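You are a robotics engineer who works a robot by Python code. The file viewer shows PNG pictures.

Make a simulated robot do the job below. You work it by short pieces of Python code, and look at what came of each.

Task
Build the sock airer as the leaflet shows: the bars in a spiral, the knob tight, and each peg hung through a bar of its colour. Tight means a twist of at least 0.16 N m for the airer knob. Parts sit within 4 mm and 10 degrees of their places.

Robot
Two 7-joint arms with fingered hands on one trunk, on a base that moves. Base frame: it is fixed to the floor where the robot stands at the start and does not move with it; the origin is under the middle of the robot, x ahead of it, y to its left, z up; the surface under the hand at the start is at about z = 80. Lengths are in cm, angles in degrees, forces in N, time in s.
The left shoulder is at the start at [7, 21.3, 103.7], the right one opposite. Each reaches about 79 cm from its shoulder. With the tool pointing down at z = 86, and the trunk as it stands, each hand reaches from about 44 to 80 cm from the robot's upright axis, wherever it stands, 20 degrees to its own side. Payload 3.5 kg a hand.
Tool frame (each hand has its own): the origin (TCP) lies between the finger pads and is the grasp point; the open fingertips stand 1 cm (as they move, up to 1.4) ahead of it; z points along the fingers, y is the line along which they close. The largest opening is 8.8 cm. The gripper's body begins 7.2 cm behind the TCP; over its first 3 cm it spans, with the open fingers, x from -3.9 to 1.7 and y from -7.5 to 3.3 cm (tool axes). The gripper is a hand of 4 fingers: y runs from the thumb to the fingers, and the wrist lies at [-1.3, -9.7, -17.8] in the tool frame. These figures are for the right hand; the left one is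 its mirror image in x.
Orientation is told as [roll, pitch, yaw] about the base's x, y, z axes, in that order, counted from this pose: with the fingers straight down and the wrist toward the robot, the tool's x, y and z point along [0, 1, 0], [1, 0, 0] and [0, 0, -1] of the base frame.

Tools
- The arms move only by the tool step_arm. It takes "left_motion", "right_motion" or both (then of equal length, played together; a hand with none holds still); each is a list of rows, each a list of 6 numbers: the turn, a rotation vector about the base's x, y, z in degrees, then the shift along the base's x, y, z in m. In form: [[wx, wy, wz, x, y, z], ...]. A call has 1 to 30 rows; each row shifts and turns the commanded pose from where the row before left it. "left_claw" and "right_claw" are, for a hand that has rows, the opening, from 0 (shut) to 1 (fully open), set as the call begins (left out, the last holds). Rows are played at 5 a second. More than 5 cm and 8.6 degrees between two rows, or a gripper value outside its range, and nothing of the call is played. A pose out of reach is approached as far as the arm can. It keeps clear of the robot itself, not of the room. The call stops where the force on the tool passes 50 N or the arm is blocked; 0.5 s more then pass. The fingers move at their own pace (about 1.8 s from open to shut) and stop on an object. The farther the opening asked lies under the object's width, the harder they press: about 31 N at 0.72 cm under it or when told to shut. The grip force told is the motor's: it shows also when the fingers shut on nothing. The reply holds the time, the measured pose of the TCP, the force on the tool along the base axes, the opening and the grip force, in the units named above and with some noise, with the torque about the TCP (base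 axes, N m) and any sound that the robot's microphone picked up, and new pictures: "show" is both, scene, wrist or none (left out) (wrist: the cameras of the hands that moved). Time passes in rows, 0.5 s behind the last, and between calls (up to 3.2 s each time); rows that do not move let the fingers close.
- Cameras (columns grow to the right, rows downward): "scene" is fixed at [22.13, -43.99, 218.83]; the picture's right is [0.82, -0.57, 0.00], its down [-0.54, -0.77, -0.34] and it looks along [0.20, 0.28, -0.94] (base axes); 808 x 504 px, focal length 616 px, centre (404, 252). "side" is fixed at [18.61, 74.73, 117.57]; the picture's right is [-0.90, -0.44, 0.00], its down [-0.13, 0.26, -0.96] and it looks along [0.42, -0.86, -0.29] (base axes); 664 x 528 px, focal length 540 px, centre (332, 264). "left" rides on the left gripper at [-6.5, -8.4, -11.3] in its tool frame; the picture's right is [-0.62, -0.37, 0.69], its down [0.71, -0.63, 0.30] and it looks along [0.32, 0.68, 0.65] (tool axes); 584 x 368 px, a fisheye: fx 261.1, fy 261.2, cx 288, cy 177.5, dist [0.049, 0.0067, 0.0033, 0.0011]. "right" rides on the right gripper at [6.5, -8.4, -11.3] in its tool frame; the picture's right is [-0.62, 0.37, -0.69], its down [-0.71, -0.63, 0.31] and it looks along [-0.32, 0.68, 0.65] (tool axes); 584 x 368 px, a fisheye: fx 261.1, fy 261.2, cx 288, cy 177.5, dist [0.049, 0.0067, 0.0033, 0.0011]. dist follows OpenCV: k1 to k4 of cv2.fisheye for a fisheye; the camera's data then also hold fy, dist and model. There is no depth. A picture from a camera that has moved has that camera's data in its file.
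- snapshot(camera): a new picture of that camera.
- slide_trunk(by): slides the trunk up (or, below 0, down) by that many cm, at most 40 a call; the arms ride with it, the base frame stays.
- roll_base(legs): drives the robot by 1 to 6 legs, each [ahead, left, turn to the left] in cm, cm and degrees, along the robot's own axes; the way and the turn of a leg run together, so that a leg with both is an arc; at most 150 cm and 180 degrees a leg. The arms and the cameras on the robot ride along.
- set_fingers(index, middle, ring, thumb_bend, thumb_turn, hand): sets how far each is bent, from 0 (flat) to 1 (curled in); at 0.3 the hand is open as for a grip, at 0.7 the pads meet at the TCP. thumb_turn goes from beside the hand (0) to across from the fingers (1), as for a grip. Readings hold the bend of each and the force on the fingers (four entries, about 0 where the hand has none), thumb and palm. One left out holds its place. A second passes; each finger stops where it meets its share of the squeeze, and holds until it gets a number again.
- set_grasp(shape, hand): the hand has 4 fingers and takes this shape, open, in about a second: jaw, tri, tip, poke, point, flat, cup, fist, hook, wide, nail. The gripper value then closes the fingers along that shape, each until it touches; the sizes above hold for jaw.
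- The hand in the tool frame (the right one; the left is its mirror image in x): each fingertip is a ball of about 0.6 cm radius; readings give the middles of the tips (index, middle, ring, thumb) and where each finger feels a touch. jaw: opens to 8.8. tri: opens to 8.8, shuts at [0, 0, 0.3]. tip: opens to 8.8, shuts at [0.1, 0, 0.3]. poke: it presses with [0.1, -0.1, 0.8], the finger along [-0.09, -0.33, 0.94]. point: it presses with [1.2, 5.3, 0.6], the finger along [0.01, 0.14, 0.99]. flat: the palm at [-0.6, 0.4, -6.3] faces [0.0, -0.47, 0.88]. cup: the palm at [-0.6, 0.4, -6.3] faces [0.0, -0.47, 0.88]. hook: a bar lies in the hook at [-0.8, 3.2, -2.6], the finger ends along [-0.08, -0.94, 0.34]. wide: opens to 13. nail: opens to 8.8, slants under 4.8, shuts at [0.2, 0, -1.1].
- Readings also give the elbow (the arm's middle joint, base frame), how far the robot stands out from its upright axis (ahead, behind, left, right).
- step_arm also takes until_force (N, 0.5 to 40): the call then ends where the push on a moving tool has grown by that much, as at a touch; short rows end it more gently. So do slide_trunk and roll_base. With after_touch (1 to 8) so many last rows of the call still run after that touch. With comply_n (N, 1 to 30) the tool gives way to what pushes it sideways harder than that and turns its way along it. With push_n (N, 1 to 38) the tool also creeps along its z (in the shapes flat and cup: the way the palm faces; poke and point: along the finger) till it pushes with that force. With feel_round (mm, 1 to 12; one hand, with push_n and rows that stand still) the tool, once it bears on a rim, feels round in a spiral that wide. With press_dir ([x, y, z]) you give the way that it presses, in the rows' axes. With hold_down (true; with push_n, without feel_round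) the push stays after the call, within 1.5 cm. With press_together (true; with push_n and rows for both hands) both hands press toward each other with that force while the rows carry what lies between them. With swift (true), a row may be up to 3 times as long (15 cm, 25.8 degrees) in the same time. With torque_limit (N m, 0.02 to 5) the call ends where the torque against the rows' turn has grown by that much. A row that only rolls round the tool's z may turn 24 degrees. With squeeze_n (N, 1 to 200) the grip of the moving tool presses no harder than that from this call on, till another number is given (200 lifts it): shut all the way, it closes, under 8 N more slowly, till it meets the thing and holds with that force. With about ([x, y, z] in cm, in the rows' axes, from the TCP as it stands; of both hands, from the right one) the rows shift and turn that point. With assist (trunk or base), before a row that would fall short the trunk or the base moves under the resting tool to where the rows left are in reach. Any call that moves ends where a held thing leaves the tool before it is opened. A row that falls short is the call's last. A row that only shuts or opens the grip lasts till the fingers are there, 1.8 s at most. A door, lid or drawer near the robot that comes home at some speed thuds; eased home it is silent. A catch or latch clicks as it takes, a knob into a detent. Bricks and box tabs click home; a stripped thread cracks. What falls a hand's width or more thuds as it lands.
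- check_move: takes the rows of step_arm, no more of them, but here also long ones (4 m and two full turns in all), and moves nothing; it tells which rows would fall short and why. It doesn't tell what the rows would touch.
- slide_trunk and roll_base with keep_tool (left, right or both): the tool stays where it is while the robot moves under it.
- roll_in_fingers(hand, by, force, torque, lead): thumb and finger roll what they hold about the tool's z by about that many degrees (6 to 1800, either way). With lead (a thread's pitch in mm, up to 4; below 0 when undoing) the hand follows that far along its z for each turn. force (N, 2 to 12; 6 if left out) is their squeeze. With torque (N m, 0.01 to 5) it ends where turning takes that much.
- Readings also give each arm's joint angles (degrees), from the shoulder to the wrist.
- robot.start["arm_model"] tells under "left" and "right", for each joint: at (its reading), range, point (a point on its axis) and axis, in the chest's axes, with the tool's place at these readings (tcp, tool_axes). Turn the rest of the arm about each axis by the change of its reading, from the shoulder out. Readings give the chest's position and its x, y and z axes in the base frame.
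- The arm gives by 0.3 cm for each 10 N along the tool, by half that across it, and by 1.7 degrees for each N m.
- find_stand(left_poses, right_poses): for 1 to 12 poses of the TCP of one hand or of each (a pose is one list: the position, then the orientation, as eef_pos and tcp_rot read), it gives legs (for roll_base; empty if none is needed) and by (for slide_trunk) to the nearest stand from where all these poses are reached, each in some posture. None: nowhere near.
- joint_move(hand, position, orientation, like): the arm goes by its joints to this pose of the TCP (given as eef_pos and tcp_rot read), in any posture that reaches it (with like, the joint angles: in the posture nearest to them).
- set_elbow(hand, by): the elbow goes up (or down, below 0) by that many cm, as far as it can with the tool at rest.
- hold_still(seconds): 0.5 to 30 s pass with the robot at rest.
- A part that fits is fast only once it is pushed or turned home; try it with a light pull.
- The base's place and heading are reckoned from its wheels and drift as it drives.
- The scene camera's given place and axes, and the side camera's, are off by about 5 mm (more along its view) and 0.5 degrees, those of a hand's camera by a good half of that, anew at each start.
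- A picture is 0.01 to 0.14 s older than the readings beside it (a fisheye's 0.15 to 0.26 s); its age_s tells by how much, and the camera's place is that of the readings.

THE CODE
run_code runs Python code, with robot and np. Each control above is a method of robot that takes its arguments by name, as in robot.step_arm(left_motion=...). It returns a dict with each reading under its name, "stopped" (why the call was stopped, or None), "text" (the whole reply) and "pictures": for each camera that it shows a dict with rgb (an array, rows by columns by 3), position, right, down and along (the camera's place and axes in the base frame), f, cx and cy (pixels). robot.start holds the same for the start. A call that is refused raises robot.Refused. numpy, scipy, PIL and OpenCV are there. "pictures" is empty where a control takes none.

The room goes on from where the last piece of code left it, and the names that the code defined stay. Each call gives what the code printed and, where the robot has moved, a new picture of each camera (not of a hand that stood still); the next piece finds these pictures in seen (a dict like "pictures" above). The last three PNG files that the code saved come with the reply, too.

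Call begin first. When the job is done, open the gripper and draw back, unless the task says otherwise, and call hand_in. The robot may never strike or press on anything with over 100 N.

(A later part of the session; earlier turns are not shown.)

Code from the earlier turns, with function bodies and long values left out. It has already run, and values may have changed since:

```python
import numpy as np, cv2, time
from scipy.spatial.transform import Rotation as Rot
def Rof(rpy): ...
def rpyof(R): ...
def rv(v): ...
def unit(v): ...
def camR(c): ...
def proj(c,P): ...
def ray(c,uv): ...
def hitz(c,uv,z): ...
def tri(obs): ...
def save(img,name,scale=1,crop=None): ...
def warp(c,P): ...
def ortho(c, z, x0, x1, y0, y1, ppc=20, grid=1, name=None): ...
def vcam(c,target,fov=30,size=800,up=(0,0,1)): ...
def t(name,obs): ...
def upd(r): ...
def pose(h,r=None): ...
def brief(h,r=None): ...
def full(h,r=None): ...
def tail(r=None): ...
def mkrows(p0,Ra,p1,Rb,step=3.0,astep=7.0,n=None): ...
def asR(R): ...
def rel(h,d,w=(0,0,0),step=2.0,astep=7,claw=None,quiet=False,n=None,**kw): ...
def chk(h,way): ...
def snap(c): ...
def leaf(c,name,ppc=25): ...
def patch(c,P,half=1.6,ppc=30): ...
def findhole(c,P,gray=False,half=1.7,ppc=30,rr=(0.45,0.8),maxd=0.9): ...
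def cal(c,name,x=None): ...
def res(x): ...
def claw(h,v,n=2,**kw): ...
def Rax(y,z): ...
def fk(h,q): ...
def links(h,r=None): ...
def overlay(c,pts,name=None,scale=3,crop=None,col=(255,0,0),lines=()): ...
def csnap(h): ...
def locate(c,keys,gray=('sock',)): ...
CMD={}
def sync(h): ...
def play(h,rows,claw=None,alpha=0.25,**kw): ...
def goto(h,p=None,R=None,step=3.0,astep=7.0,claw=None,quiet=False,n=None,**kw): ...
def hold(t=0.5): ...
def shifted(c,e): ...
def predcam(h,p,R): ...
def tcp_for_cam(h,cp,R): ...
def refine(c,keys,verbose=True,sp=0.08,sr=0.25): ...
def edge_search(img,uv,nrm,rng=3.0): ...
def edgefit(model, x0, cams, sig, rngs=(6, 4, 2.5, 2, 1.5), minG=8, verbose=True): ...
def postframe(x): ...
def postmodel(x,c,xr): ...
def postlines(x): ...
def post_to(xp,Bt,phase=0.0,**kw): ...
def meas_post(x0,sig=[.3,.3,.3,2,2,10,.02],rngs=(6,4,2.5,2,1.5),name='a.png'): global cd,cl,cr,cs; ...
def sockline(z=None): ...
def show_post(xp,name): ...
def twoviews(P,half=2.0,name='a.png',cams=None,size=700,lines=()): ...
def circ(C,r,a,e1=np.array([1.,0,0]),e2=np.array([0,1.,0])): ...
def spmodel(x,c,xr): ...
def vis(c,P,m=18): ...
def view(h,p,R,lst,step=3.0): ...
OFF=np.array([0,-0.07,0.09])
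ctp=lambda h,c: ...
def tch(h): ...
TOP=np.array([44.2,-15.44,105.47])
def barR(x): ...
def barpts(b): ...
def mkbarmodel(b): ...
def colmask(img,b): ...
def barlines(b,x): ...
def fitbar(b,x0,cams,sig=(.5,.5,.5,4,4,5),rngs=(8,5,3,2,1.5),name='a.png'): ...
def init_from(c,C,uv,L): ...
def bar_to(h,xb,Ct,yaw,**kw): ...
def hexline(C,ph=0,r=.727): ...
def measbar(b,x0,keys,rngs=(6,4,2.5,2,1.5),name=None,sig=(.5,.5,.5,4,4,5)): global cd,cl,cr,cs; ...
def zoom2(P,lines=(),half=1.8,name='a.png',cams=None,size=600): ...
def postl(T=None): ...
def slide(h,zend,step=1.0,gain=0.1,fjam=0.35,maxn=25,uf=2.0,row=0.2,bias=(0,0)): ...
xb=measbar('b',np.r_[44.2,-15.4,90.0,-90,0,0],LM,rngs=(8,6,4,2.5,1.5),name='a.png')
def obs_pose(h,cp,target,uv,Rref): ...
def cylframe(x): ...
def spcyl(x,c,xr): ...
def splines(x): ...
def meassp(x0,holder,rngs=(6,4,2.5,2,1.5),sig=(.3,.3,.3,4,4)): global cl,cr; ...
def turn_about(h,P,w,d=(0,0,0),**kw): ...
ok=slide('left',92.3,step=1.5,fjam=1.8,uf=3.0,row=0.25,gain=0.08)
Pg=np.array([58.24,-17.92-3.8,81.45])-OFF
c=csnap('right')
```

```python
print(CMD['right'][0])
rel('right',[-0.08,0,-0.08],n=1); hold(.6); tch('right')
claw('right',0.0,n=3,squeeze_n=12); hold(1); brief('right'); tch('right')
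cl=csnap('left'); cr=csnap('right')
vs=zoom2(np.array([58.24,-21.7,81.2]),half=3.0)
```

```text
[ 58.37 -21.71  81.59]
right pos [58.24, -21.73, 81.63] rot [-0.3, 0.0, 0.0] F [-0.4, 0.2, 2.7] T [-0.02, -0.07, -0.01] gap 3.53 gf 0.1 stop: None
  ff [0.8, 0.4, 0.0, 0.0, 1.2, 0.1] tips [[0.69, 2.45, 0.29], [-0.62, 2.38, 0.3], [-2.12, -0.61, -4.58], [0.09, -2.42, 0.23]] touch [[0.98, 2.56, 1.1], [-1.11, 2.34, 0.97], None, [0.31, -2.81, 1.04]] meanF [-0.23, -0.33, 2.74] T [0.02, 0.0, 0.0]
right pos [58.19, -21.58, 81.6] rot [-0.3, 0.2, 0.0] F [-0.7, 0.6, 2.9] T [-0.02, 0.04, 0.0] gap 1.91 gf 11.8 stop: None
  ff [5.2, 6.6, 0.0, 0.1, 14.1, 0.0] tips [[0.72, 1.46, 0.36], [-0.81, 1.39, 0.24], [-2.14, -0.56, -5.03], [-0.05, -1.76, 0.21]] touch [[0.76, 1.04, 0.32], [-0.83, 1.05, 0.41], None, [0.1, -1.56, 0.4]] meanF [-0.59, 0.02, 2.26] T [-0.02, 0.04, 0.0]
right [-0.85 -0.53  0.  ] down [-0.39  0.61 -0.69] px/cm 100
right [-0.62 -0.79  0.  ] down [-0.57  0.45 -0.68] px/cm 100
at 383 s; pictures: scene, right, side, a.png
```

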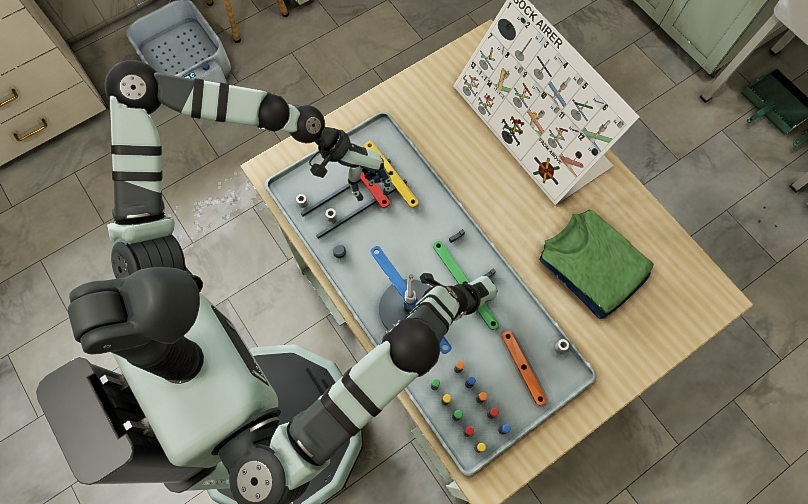

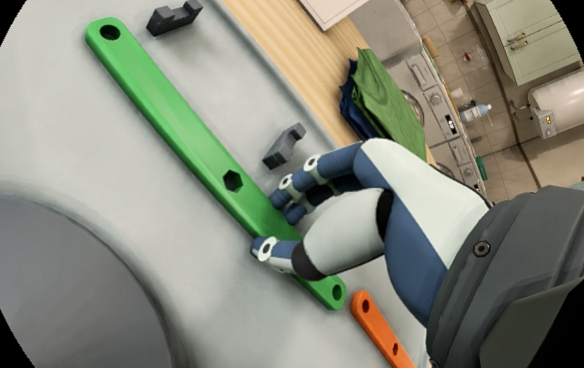

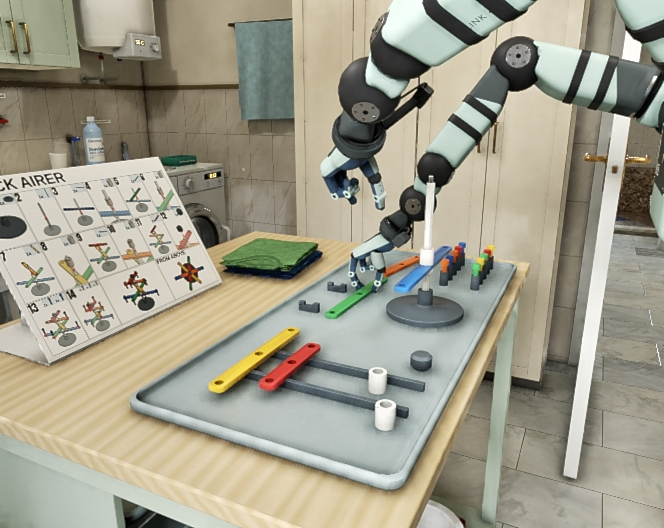

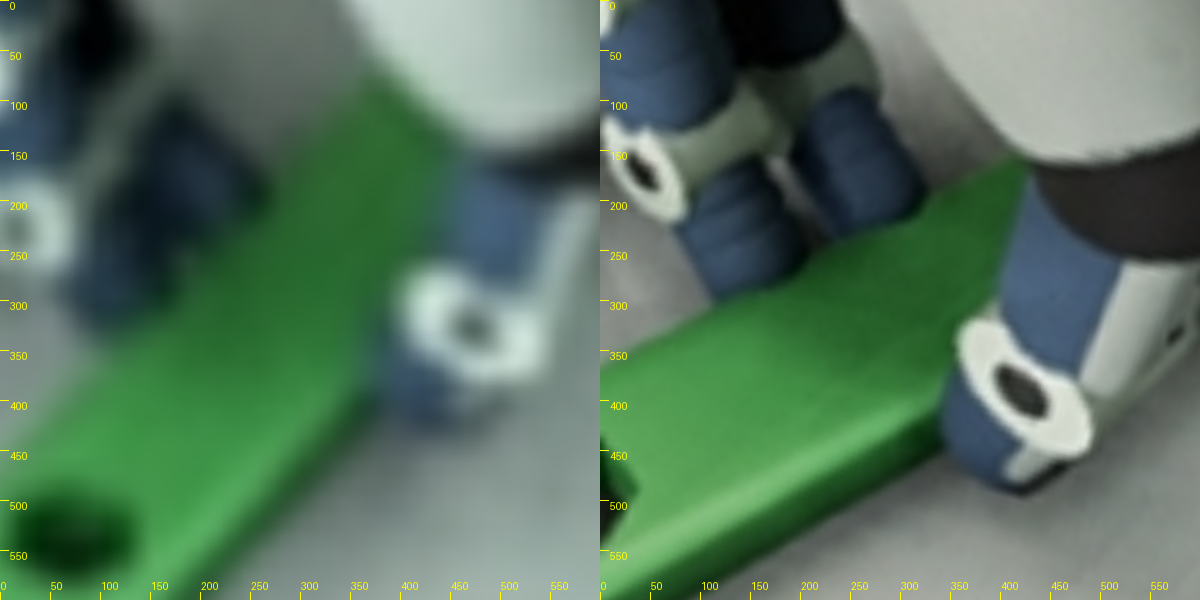

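```python
rel('right',[0,0,1.2],step=0.3)
for i in range(3):
    hold(2); tch('right')
    xb=measbar('g',np.r_[58.1,-17.9,82.3,88,2,0] if i==0 else xb,['o0','o1','o2','r1','r2','y1','y2','B0'],rngs=(8,6,4,2.5,1.5),name='a.png' if i==2 else None)
```

```text
right pos [58.26, -21.84, 82.71] rot [-0.3, 0.1, 0.0] F [0.1, 0.5, 0.2] T [-0.03, 0.0, 0.0] gap 1.89 gf 11.9 stop: None
  ff [5.1, 6.6, 0.0, 0.1, 11.7, 0.0] tips [[0.72, 1.46, 0.36], [-0.81, 1.39, 0.24], [-2.07, -0.45, -5.54], [-0.05, -1.76, 0.21]] touch [[0.62, 1.03, 0.33], [-0.78, 0.97, 0.3], None, [0.04, -1.43, 0.13]] meanF [-0.06, -0.33, -0.61] T [-0.04, -0.01, 0.01]
  n 107 of 108 med|r| 1.24
  n 104 of 105 med|r| 0.24
  n 101 of 101 med|r| 0.4
  n 107 of 107 med|r| 0.19
bar [ 58.117 -17.868  82.316  88.043   1.849  -0.419]
  ff [5.1, 6.7, 0.0, 0.1, 11.7, 0.0] tips [[0.72, 1.46, 0.36], [-0.81, 1.39, 0.24], [-2.07, -0.45, -5.54], [-0.05, -1.76, 0.21]] touch [[0.61, 1.05, 0.33], [-0.79, 0.95, 0.26], None, [0.04, -1.39, 0.23]] meanF [0.15, 0.01, -0.4] T [-0.02, 0.0, 0.01]
  n 107 of 108 med|r| 1.23
  n 105 of 106 med|r| 0.25
  n 101 of 101 med|r| 0.41
  n 107 of 107 med|r| 0.19
bar [ 58.124 -17.871  82.31   88.05    1.843  -0.284]
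  ff [5.1, 6.5, 0.1, 0.0, 11.8, 0.1] tips [[0.72, 1.46, 0.36], [-0.81, 1.39, 0.24], [-2.07, -0.45, -5.54], [-0.05, -1.76, 0.21]] touch [[0.66, 0.99, 0.35], [-0.78, 1.0, 0.29], None, [0.09, -1.39, 0.22]] meanF [-0.08, 0.16, -0.5] T [0.0, 0.0, 0.03]
  n 107 of 108 med|r| 1.23
  n 104 of 105 med|r| 0.26
  n 101 of 101 med|r| 0.39
  n 107 of 107 med|r| 0.18
bar [ 58.122 -17.876  82.313  88.061   1.835  -0.286]
at 390 s; pictures: scene, right, side, a.png
```

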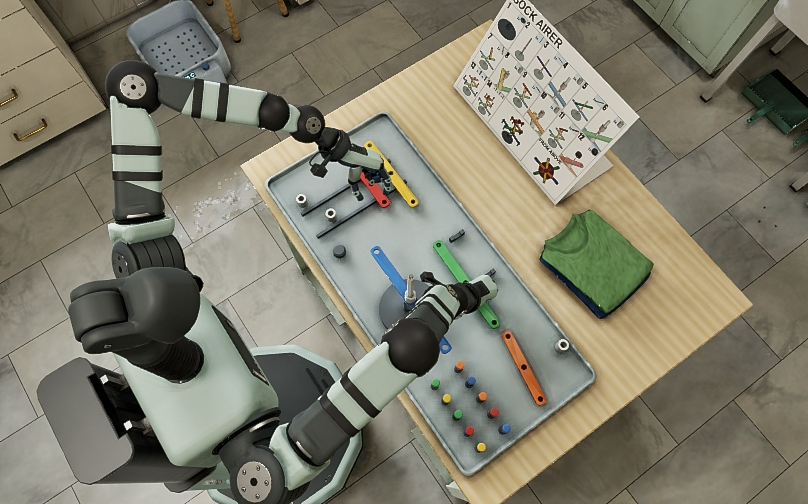

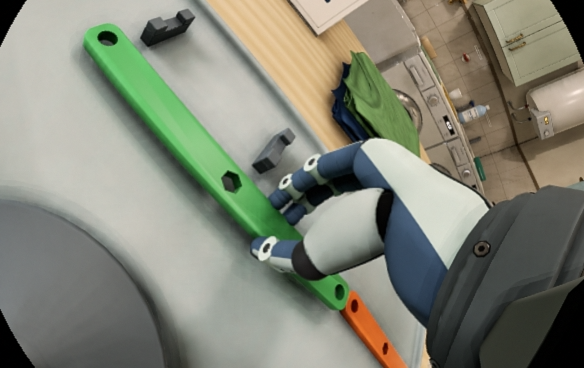

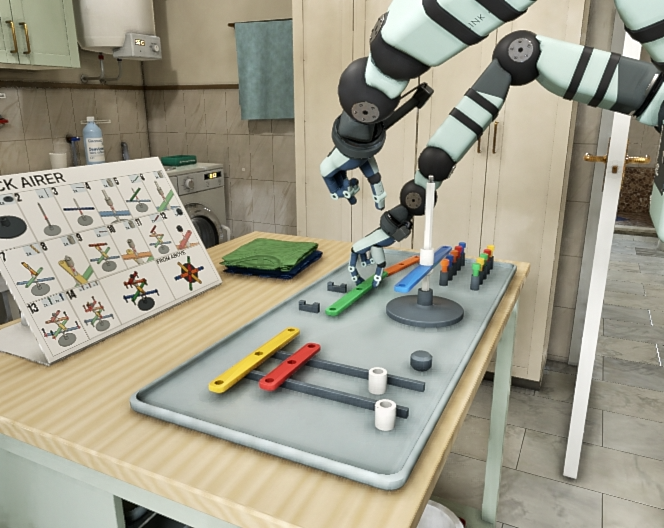

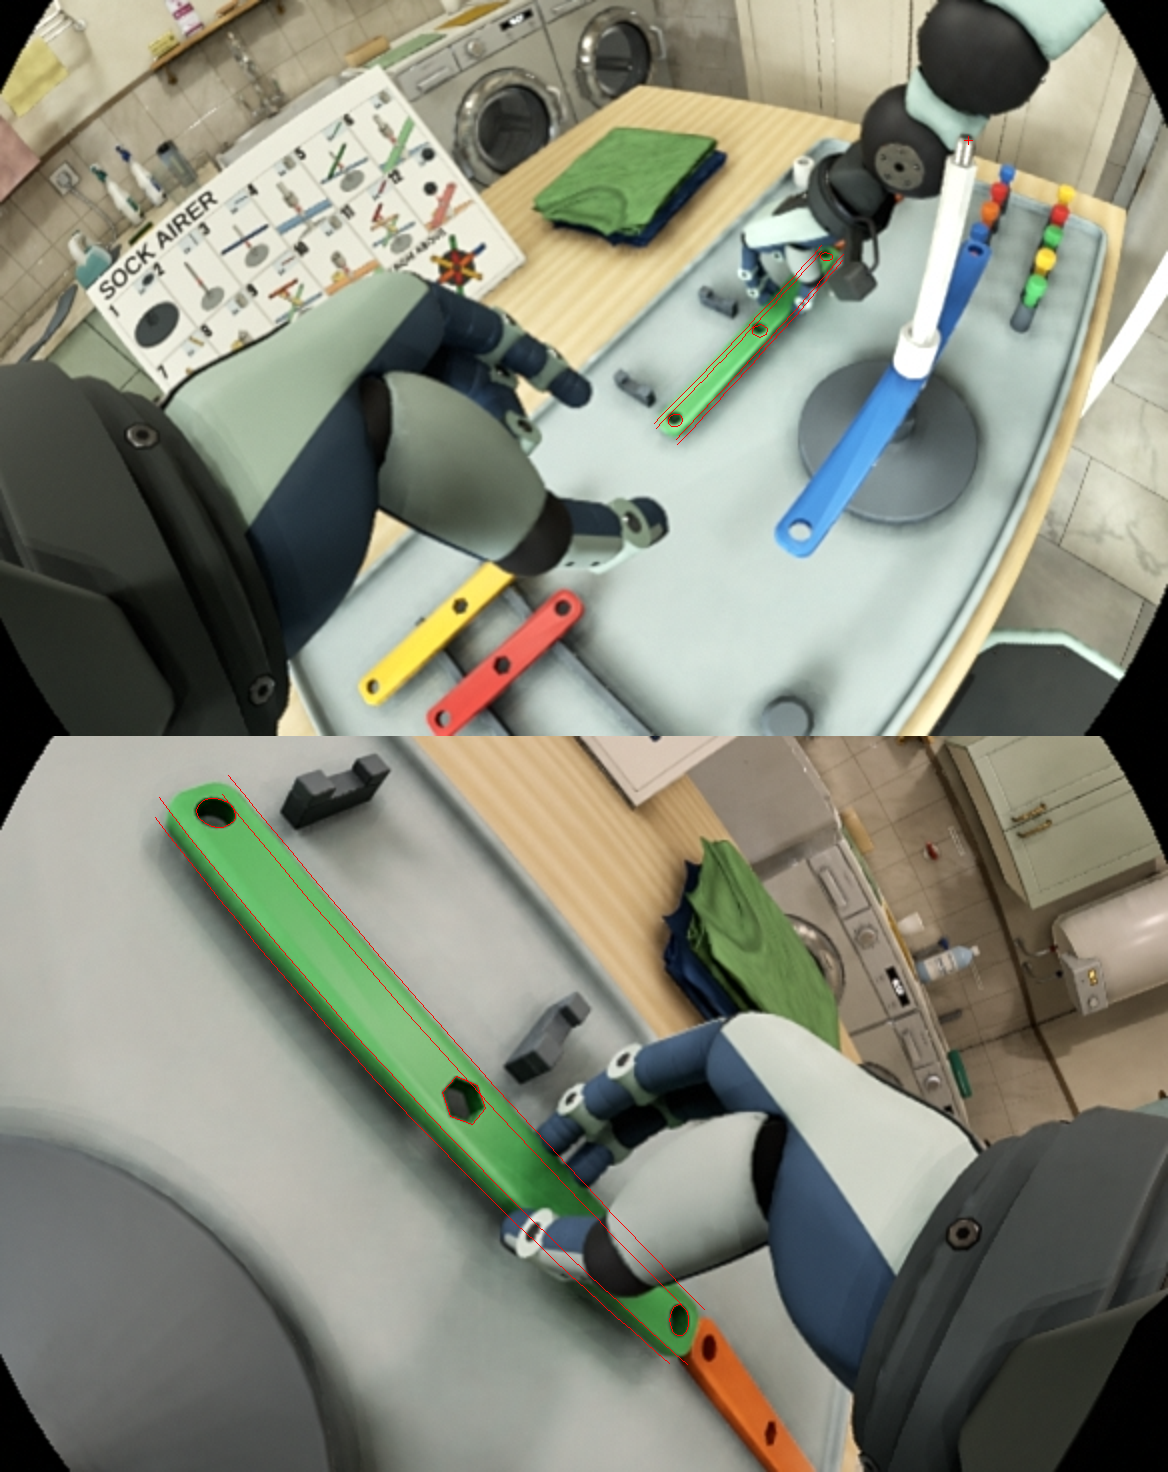

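```python
def inhand(h,xb):
    p,R=CMD[h]; return R.T@(xb[:3]-p),R.T@barR(xb)
def predbar(h,ih):
    p,R=CMD[h]; return np.r_[p+R@ih[0],Rot.from_matrix(R@ih[1]).as_euler('ZYX',degrees=True)]
IH=inhand('right',xb); print(IH)
rel('right',[0,-2,5],step=1.0); hold(.6); tch('right')
rel('right',[0,0,22],step=1.5); hold(.6); tch('right')
chk('right',[([54,-21,110],[0,0,60]),([47.5,-17.3,109],[0,0,61]),([47.5,-17.3,94],[0,0,61])])
goto('right',[54,-21,110],[0,0,60],step=1.5,astep=4); hold(.6); tch('right'); links('right')
OBSL=obs_pose('left',[47,0,115],TOP,(470,160),[-30,-10,-45]); chk('left',[OBSL])
```

```text
(array([ 3.869, -0.166,  0.371]), array([[ 0.999,  0.032,  0.026],
       [ 0.033, -0.999, -0.004],
       [ 0.025,  0.005, -1.   ]]))
right pos [58.07, -23.63, 87.69] rot [-0.3, 0.1, 0.0] F [0.1, -0.1, -0.1] T [-0.03, 0.03, 0.0] gap 1.76 gf 12.0 stop: None
  ff [5.2, 6.9, 0.0, 0.0, 11.8, 0.0] tips [[0.65, 1.43, 0.31], [-0.7, 1.32, 0.31], [-2.12, -0.35, -5.48], [-0.09, -1.77, 0.31]] touch [[0.6, 1.0, 0.27], [-0.69, 1.01, 0.32], None, [-0.08, -1.35, 0.24]] meanF [-0.1, -0.18, -0.57] T [-0.03, 0.01, 0.02]
right pos [58.08, -23.6, 109.66] rot [-0.3, 0.1, 0.0] F [0.5, -0.1, -0.9] T [-0.03, 0.02, -0.04] gap 1.76 gf 12.0 stop: None
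  ff [5.6, 7.1, 0.0, 0.0, 12.7, 0.0] tips [[0.65, 1.43, 0.31], [-0.7, 1.32, 0.31], [-2.12, -0.35, -5.48], [0.03, -1.78, 0.26]] touch [[0.59, 0.98, 0.28], [-0.67, 0.97, 0.27], None, [-0.07, -1.41, 0.33]] meanF [0.08, 0.07, -0.37] T [0.0, -0.02, 0.01]
6 rows: every row is in reach
right fingertips at the last pose, as now bent (base frame): [[47.7, -15.9, 93.7], [48.8, -16.6, 93.7], [49.3, -18.7, 99.5], [46.7, -19.0, 93.7]]
right pos [54.09, -20.94, 110.26] rot [0.1, 0.2, 60.1] F [-0.3, 0.2, -0.9] T [0.02, -0.02, -0.03] gap 1.7 gf 12.4 stop: None
  ff [5.3, 6.5, 0.0, 0.1, 11.7, 0.0] tips [[0.65, 1.43, 0.31], [-0.7, 1.32, 0.31], [-2.12, -0.35, -5.48], [0.03, -1.78, 0.26]] touch [[0.61, 0.9, 0.3], [-0.7, 0.95, 0.29], None, [-0.02, -1.42, 0.32]] meanF [0.1, 0.0, -0.32] T [-0.04, -0.01, -0.05]
right q [145.6, 14.5, 17.7, 87.1, -11.4, -40.0, -48.1] elbow [ 23.8 -38.7 138. ] j5 [ 44.2 -33.3 130.7] j6 [ 50.1 -30.  128.2] j7 [ 51.8 -27.1 123.8] tcp [ 53.9 -21.  110.4]
pose [ 53.902  -9.174 104.574] [-37.58  -14.393 -44.327] wrist [ 53.118   8.206 115.059]
2 rows: every row is in reach
left fingertips at the last pose, as now bent (base frame): [[55.6, -11.2, 105.0], [55.4, -6.3, 107.0], [56.3, -5.2, 106.8], [52.0, -7.5, 103.7]]
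at 400 s; pictures: scene, right, side
```

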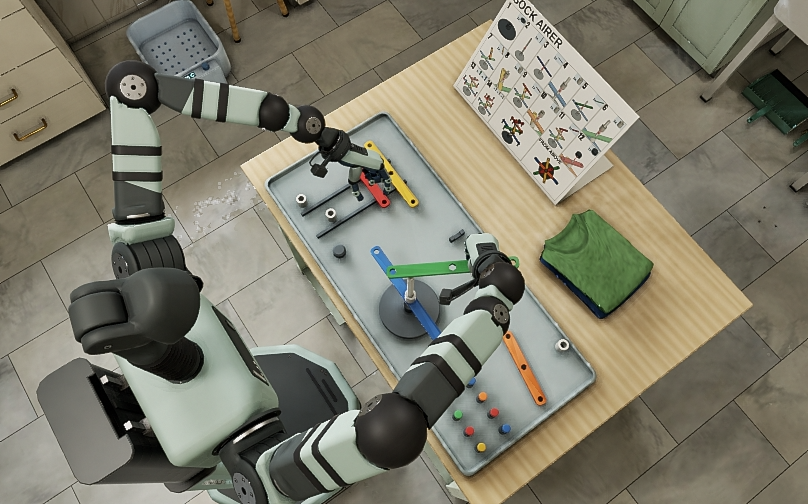

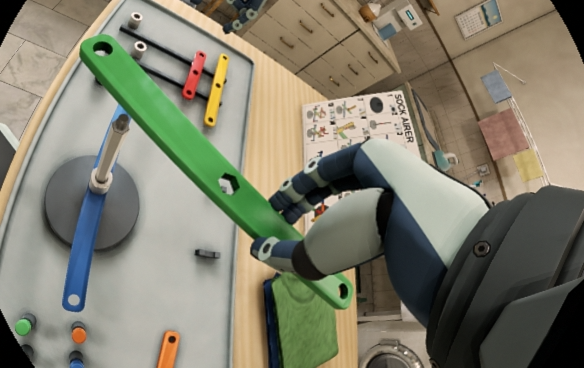

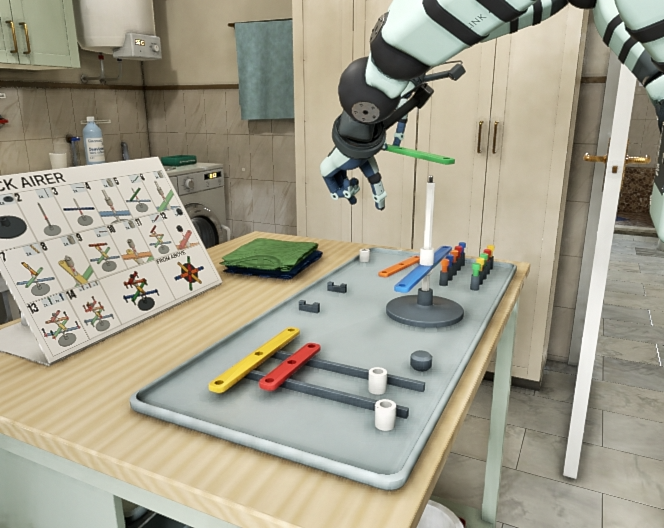

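```python
LM=['o0','o1','o2','r1','r2','y1','y2','B0','B2']
bar_to('right',predbar('right',IH),TOP+[0,0,2.6],150,step=1.5,astep=2)
OBSL=(OBSL[0]+[1,1,0],OBSL[1])
goto('left',*OBSL,claw=0.2,step=2); hold(1); links('left'); links('right')
xb=measbar('g',predbar('right',IH),LM,rngs=(10,6,4,2.5,1.5),name='a.png')
```

```text
right pos [47.62, -17.18, 108.37] rot [1.7, 0.2, 61.9] F [-0.5, 0.2, -0.7] T [-0.01, -0.01, 0.01] gap 1.7 gf 12.1 stop: None
left pos [54.91, -8.25, 104.53] rot [-37.9, -14.5, -44.1] F [-0.7, -0.2, 0.6] T [0.02, -0.01, -0.02] gap 1.83 gf 0.0 stop: None
left q [114.8, 30.2, 45.4, 79.9, -11.8, -36.8, -34.7] elbow [ 30.2  23.4 125. ] j5 [ 48.7  13.7 117. ] j6 [ 54.    9.1 115.2] j7 [ 55.1   4.3 112.7] tcp [ 54.9  -8.3 104.8]
right q [151.9, 13.5, 19.7, 103.1, -10.9, -30.8, -46.0] elbow [ 21.3 -38.2 139.9] j5 [ 39.6 -30.4 129.7] j6 [ 44.6 -26.5 126.2] j7 [ 46.  -23.5 121.8] tcp [ 47.6 -17.1 108.5]
no landmarks
  n 74 of 75 med|r| 0.34
  n 103 of 103 med|r| 0.22
  n 97 of 98 med|r| 0.38
  n 109 of 109 med|r| 0.56
bar [ 44.355 -15.502 107.878 150.08    1.379   0.609]
at 405 s; pictures: scene, right, left, side, a.png
```

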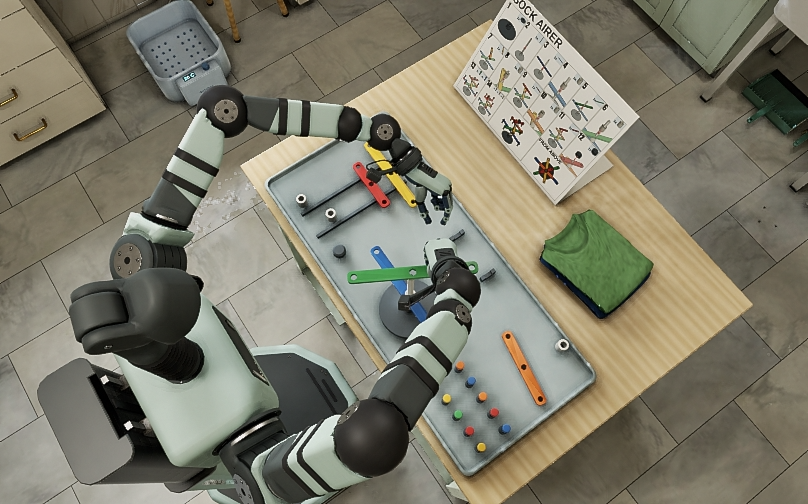

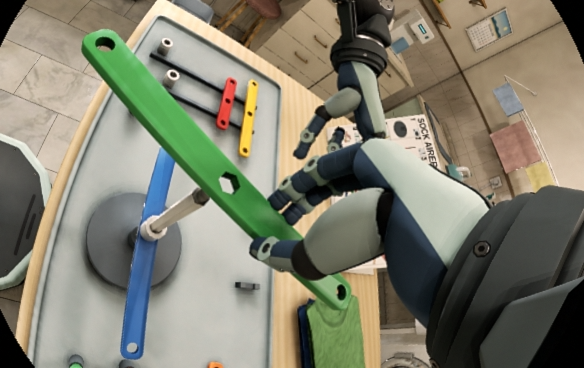

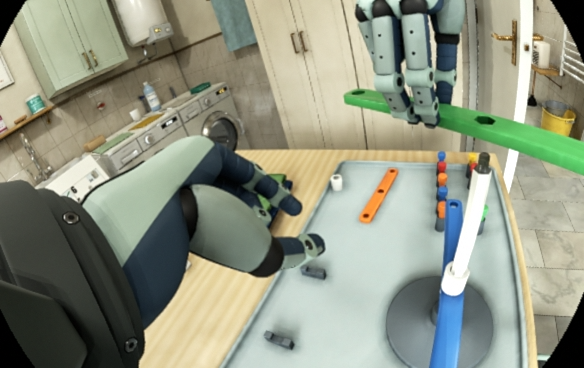

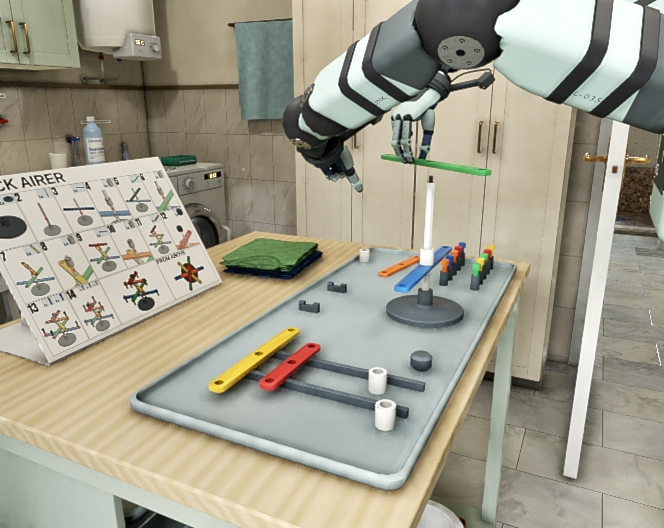

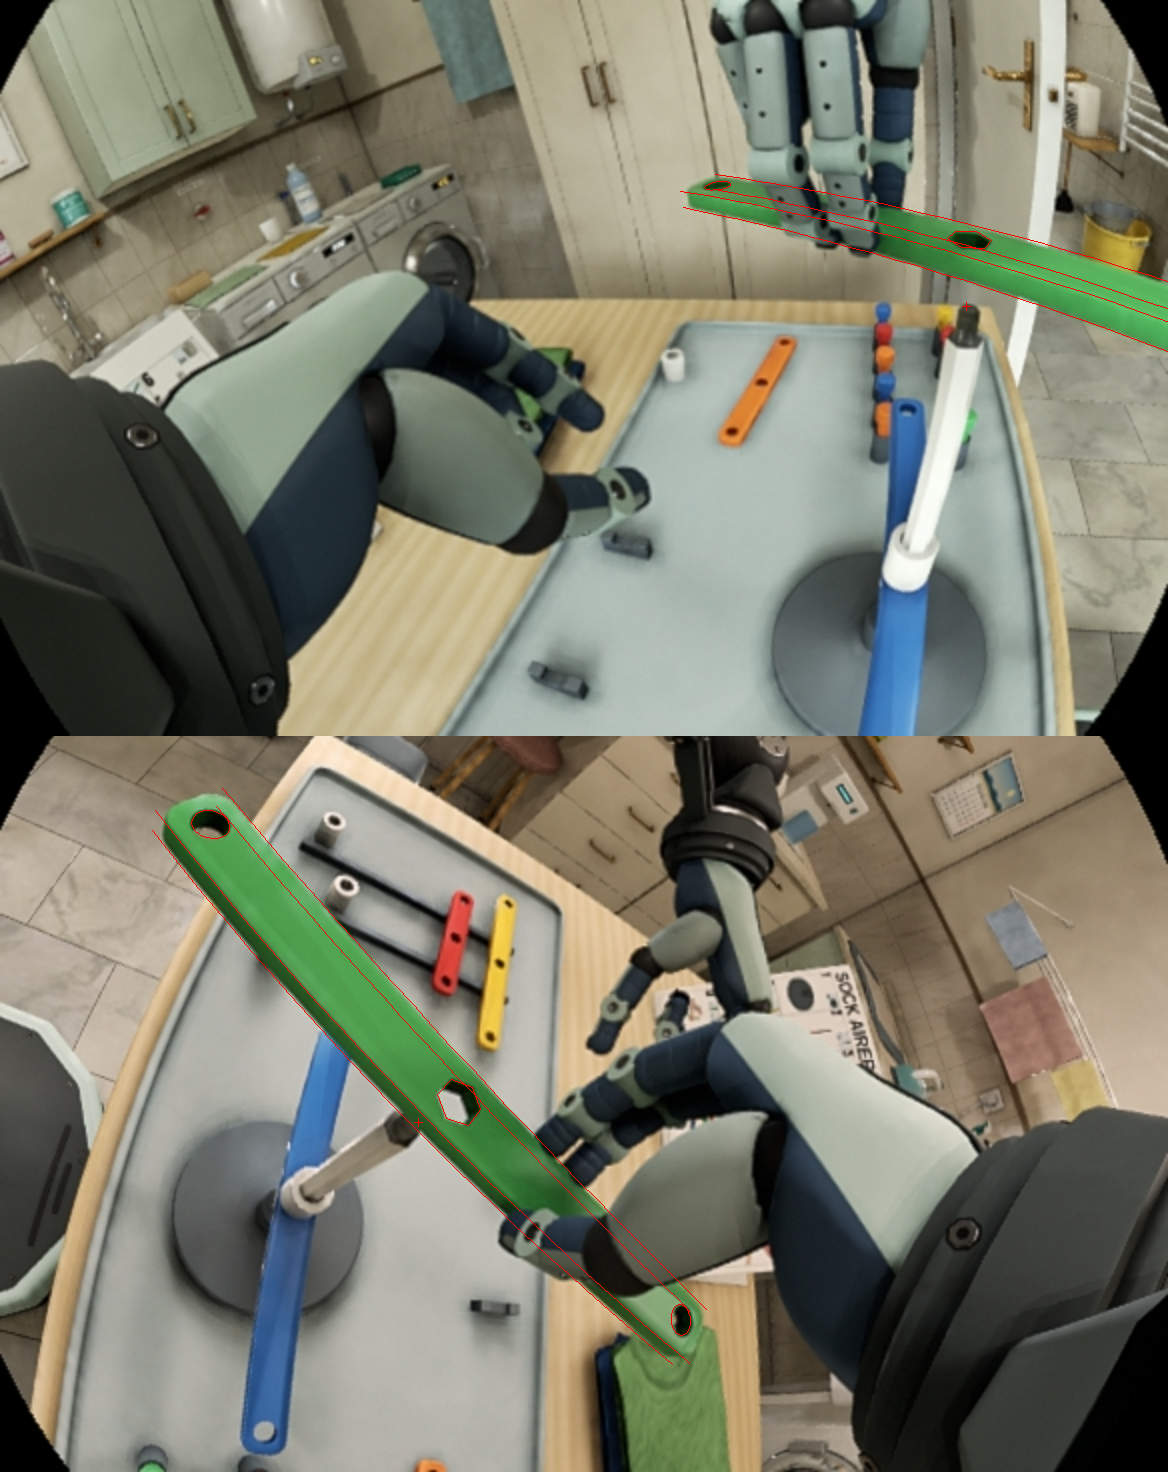

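```python
bar_to('right',xb,TOP+[-0.03,0.03,1.3],150,step=.4,astep=1); rel('right',[0,0,-1.15],step=.2,until_force=1.5); hold(1); tch('right')
xb=measbar('g',np.r_[TOP+[0,0,.15],150,0,0],LM)
vs=zoom2(TOP,barlines('g',xb)[:1]+postl(),half=1.5)
```

```text
right pos [47.57, -17.15, 107.12] rot [3.1, -0.4, 61.9] F [0.5, -0.2, -1.1] T [-0.04, -0.01, 0.02] gap 1.73 gf 11.8 stop: None
right pos [47.38, -17.07, 105.97] rot [3.0, -0.4, 61.8] F [0.0, -1.0, -0.6] T [-0.05, 0.01, 0.01] gap 1.73 gf 12.5 stop: None
  ff [5.3, 6.4, 0.0, 0.1, 11.8, 0.1] tips [[0.66, 1.34, 0.23], [-0.7, 1.32, 0.31], [-2.12, -0.35, -5.48], [0.03, -1.78, 0.26]] touch [[0.7, 0.98, 0.33], [-0.71, 1.03, 0.3], None, [0.02, -1.41, 0.32]] meanF [0.0, -0.32, -0.34] T [-0.04, -0.01, -0.01]
  n 74 of 74 med|r| 0.21
  n 104 of 104 med|r| 0.17
  n 95 of 95 med|r| 0.36
  n 109 of 109 med|r| 0.27
bar [ 43.996 -15.329 105.63  149.978   0.367   0.82 ]
right [-0.98  0.22  0.  ] down [ 0.11  0.48 -0.87] px/cm 200
right [ 0.71 -0.7   0.  ] down [-0.57 -0.57 -0.59] px/cm 200
at 409 s; pictures: scene, right, side, a.png
```

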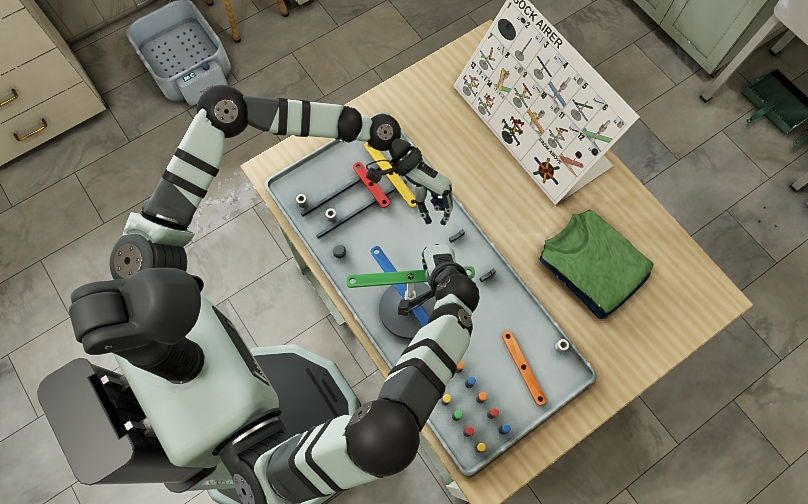

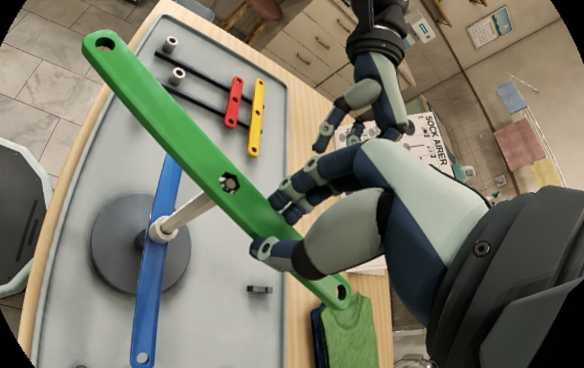

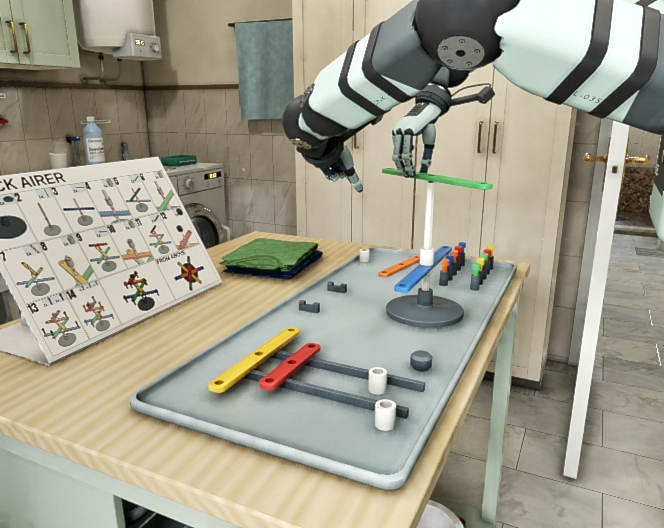

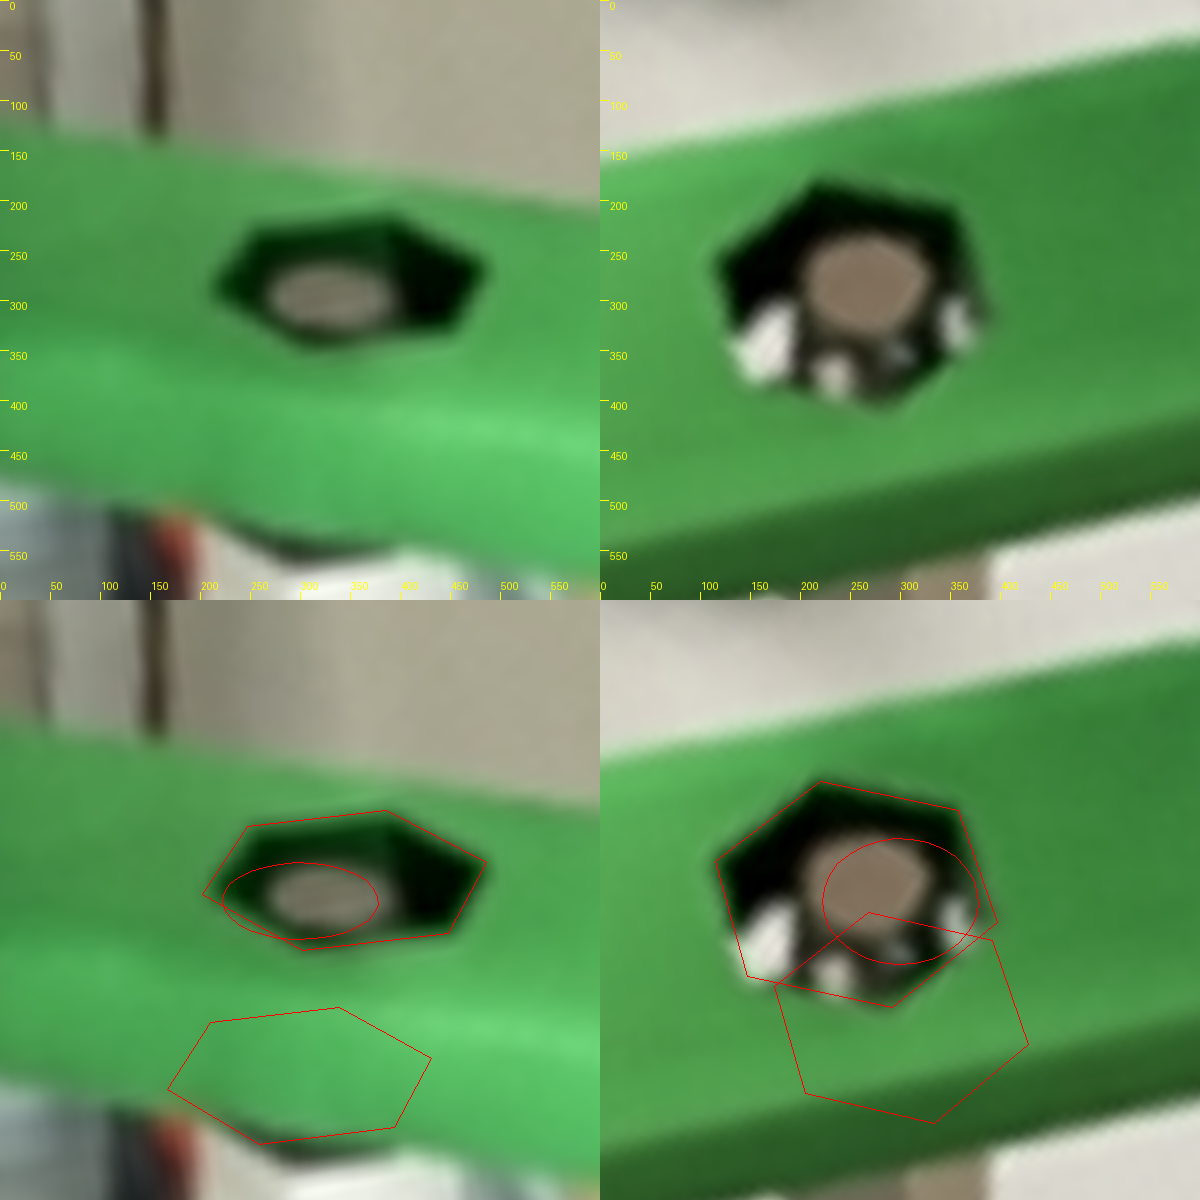

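```python
def solve2(vs,d,ppc):
    A=[];b=[]
    for v,(du,dv) in zip(vs,d):
        A+=[v['right'],v['down']]; b+=[du/ppc,dv/ppc]
    x=np.linalg.lstsq(np.array(A),np.array(b),rcond=None)[0]; print('offset',x,'res',np.array(A)@x-b); return x
d=solve2(vs,[(19,-17),(-13,9)],200)
rel('right',[-d[0],-d[1],-0.12],n=2,until_force=1.5); hold(1)
cl=csnap('left'); cr=csnap('right'); vs=zoom2(TOP,half=1.5)
```

```text
offset [-0.111 -0.03   0.065] res [ 0.007  0.002  0.007 -0.003]
right pos [47.57, -17.19, 105.9] rot [3.0, -0.3, 61.7] F [0.6, -1.3, -0.6] T [0.01, 0.02, -0.02] gap 1.73 gf 12.3 stop: None
right [-0.98  0.22  0.  ] down [ 0.11  0.48 -0.87] px/cm 200
right [ 0.73 -0.68  0.  ] down [-0.55 -0.59 -0.6 ] px/cm 200
at 410 s; pictures: scene, side, a.png
```

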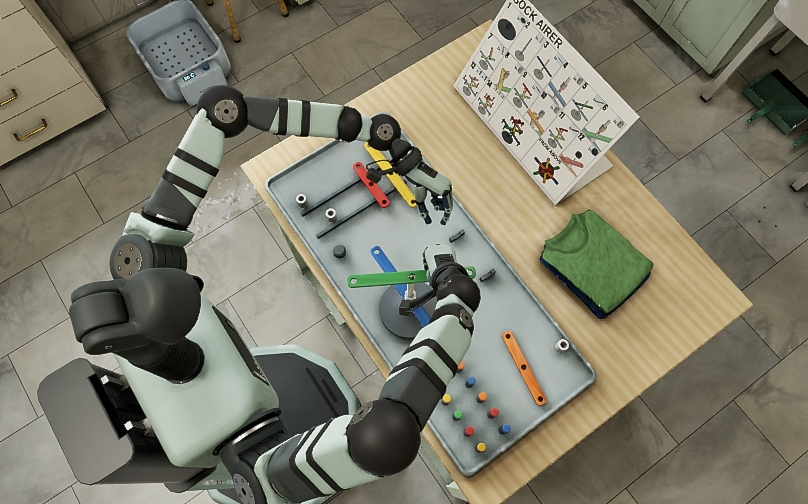

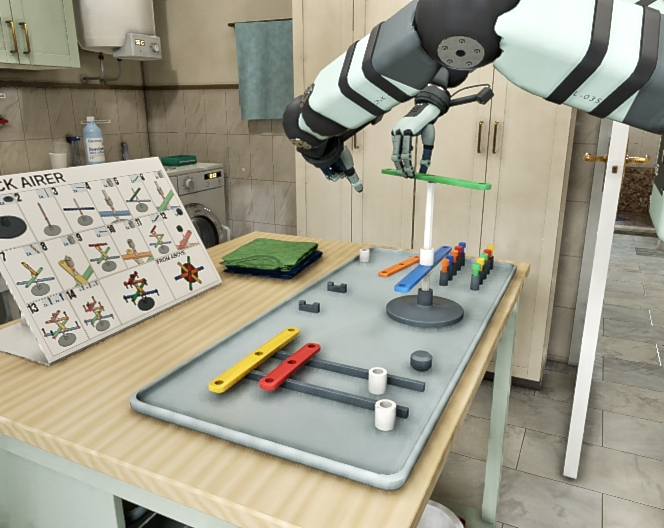

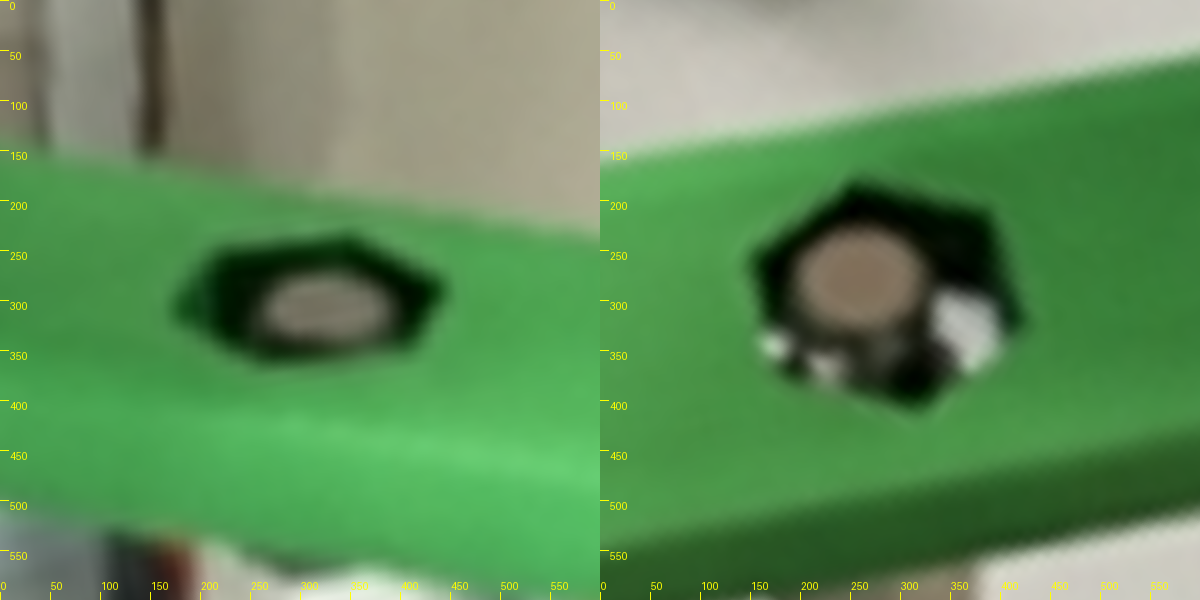

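```python
d=solve2(vs,[(-19,-7),(27,16)],200)
rel('right',[-d[0]*.7,-d[1]*.8,-0.08],n=3,until_force=1.5); hold(1)
cl=csnap('left'); cr=csnap('right'); vs=zoom2(TOP,half=1.5)
```

```text
offset [ 0.057 -0.147 -0.036] res [ 0.007  0.002  0.007 -0.003]
right pos [47.6, -16.97, 105.82] rot [3.1, -0.4, 62.0] F [0.0, 1.0, 0.3] T [-0.01, -0.01, 0.02] gap 1.73 gf 12.8 stop: None
right [-0.98  0.22  0.  ] down [ 0.11  0.48 -0.87] px/cm 200
right [ 0.73 -0.69  0.  ] down [-0.55 -0.59 -0.59] px/cm 200
at 412 s; pictures: scene, side, a.png
```

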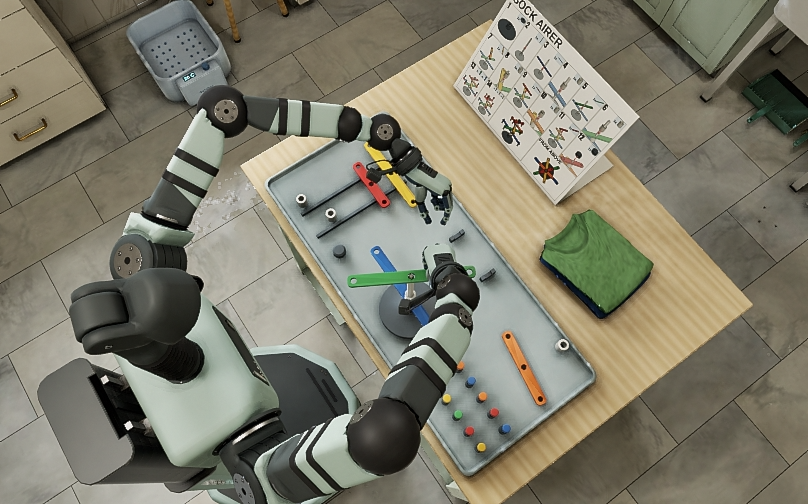

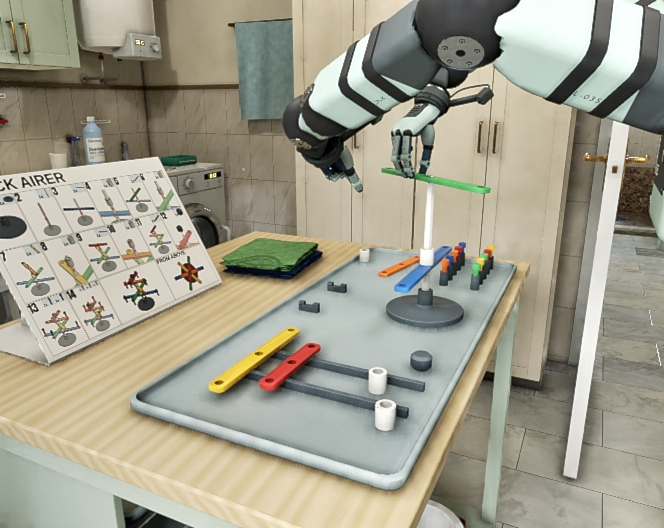

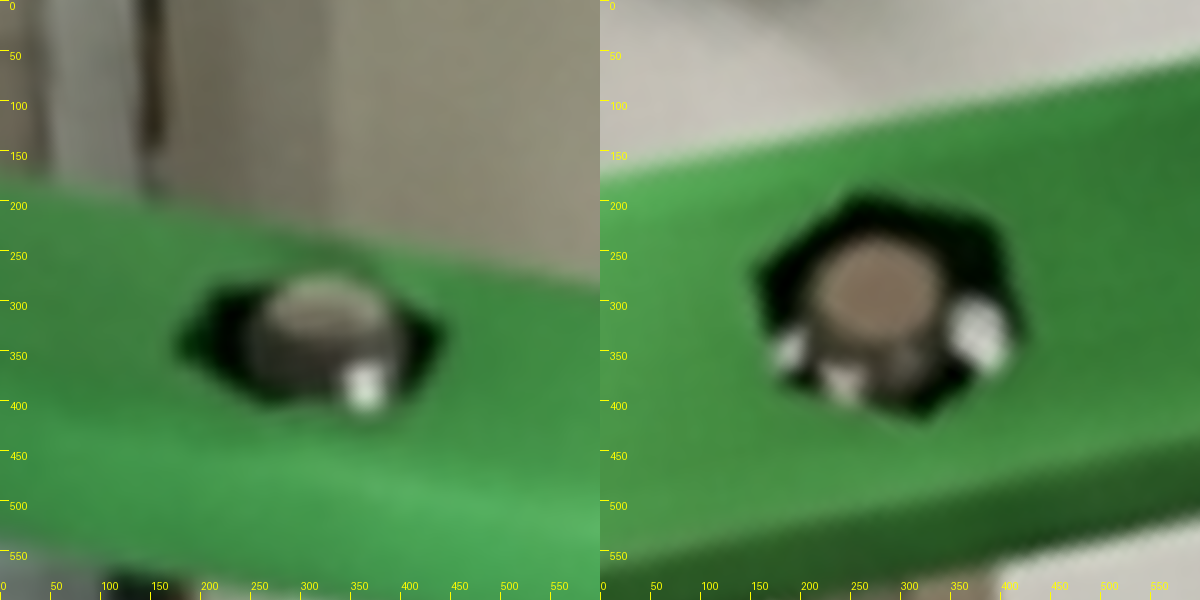

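```python
d=solve2(vs,[(-15,32),(12,18)],200)
r=play('right',[[0,0,0,-0.0005,0,0]]+[[0,0,0,0,0,-0.0006]]*6,until_force=1.5,alpha=0); hold(1); tch('right')
xb=measbar('g',np.r_[44.1,-15.38,105.0,150,1,0.5],LM)
vs=zoom2(TOP-[0,0,.3],half=1.5)
```

```text
offset [ 0.067 -0.022 -0.189] res [ 0.005  0.001  0.004 -0.002]
  ff [4.9, 7.2, 0.0, 0.0, 12.3, 0.0] tips [[0.71, 1.27, 0.31], [-0.81, 1.24, 0.31], [-2.12, -0.35, -5.48], [0.06, -1.86, 0.31]] touch [[0.75, 1.02, 0.3], [-0.77, 0.95, 0.31], None, [0.04, -1.47, 0.33]] meanF [-0.33, -0.17, -0.24] T [-0.01, -0.02, 0.01]
no landmarks
  n 74 of 76 med|r| 0.26
  n 103 of 103 med|r| 0.21
  n 96 of 97 med|r| 0.4
  n 108 of 108 med|r| 0.43
bar [ 44.206 -15.271 105.036 150.565   0.449  -0.854]
right [-0.98  0.22  0.  ] down [ 0.11  0.49 -0.86] px/cm 200
right [ 0.72 -0.7   0.  ] down [-0.56 -0.58 -0.59] px/cm 200
at 415 s; pictures: scene, right, side, a.png
```

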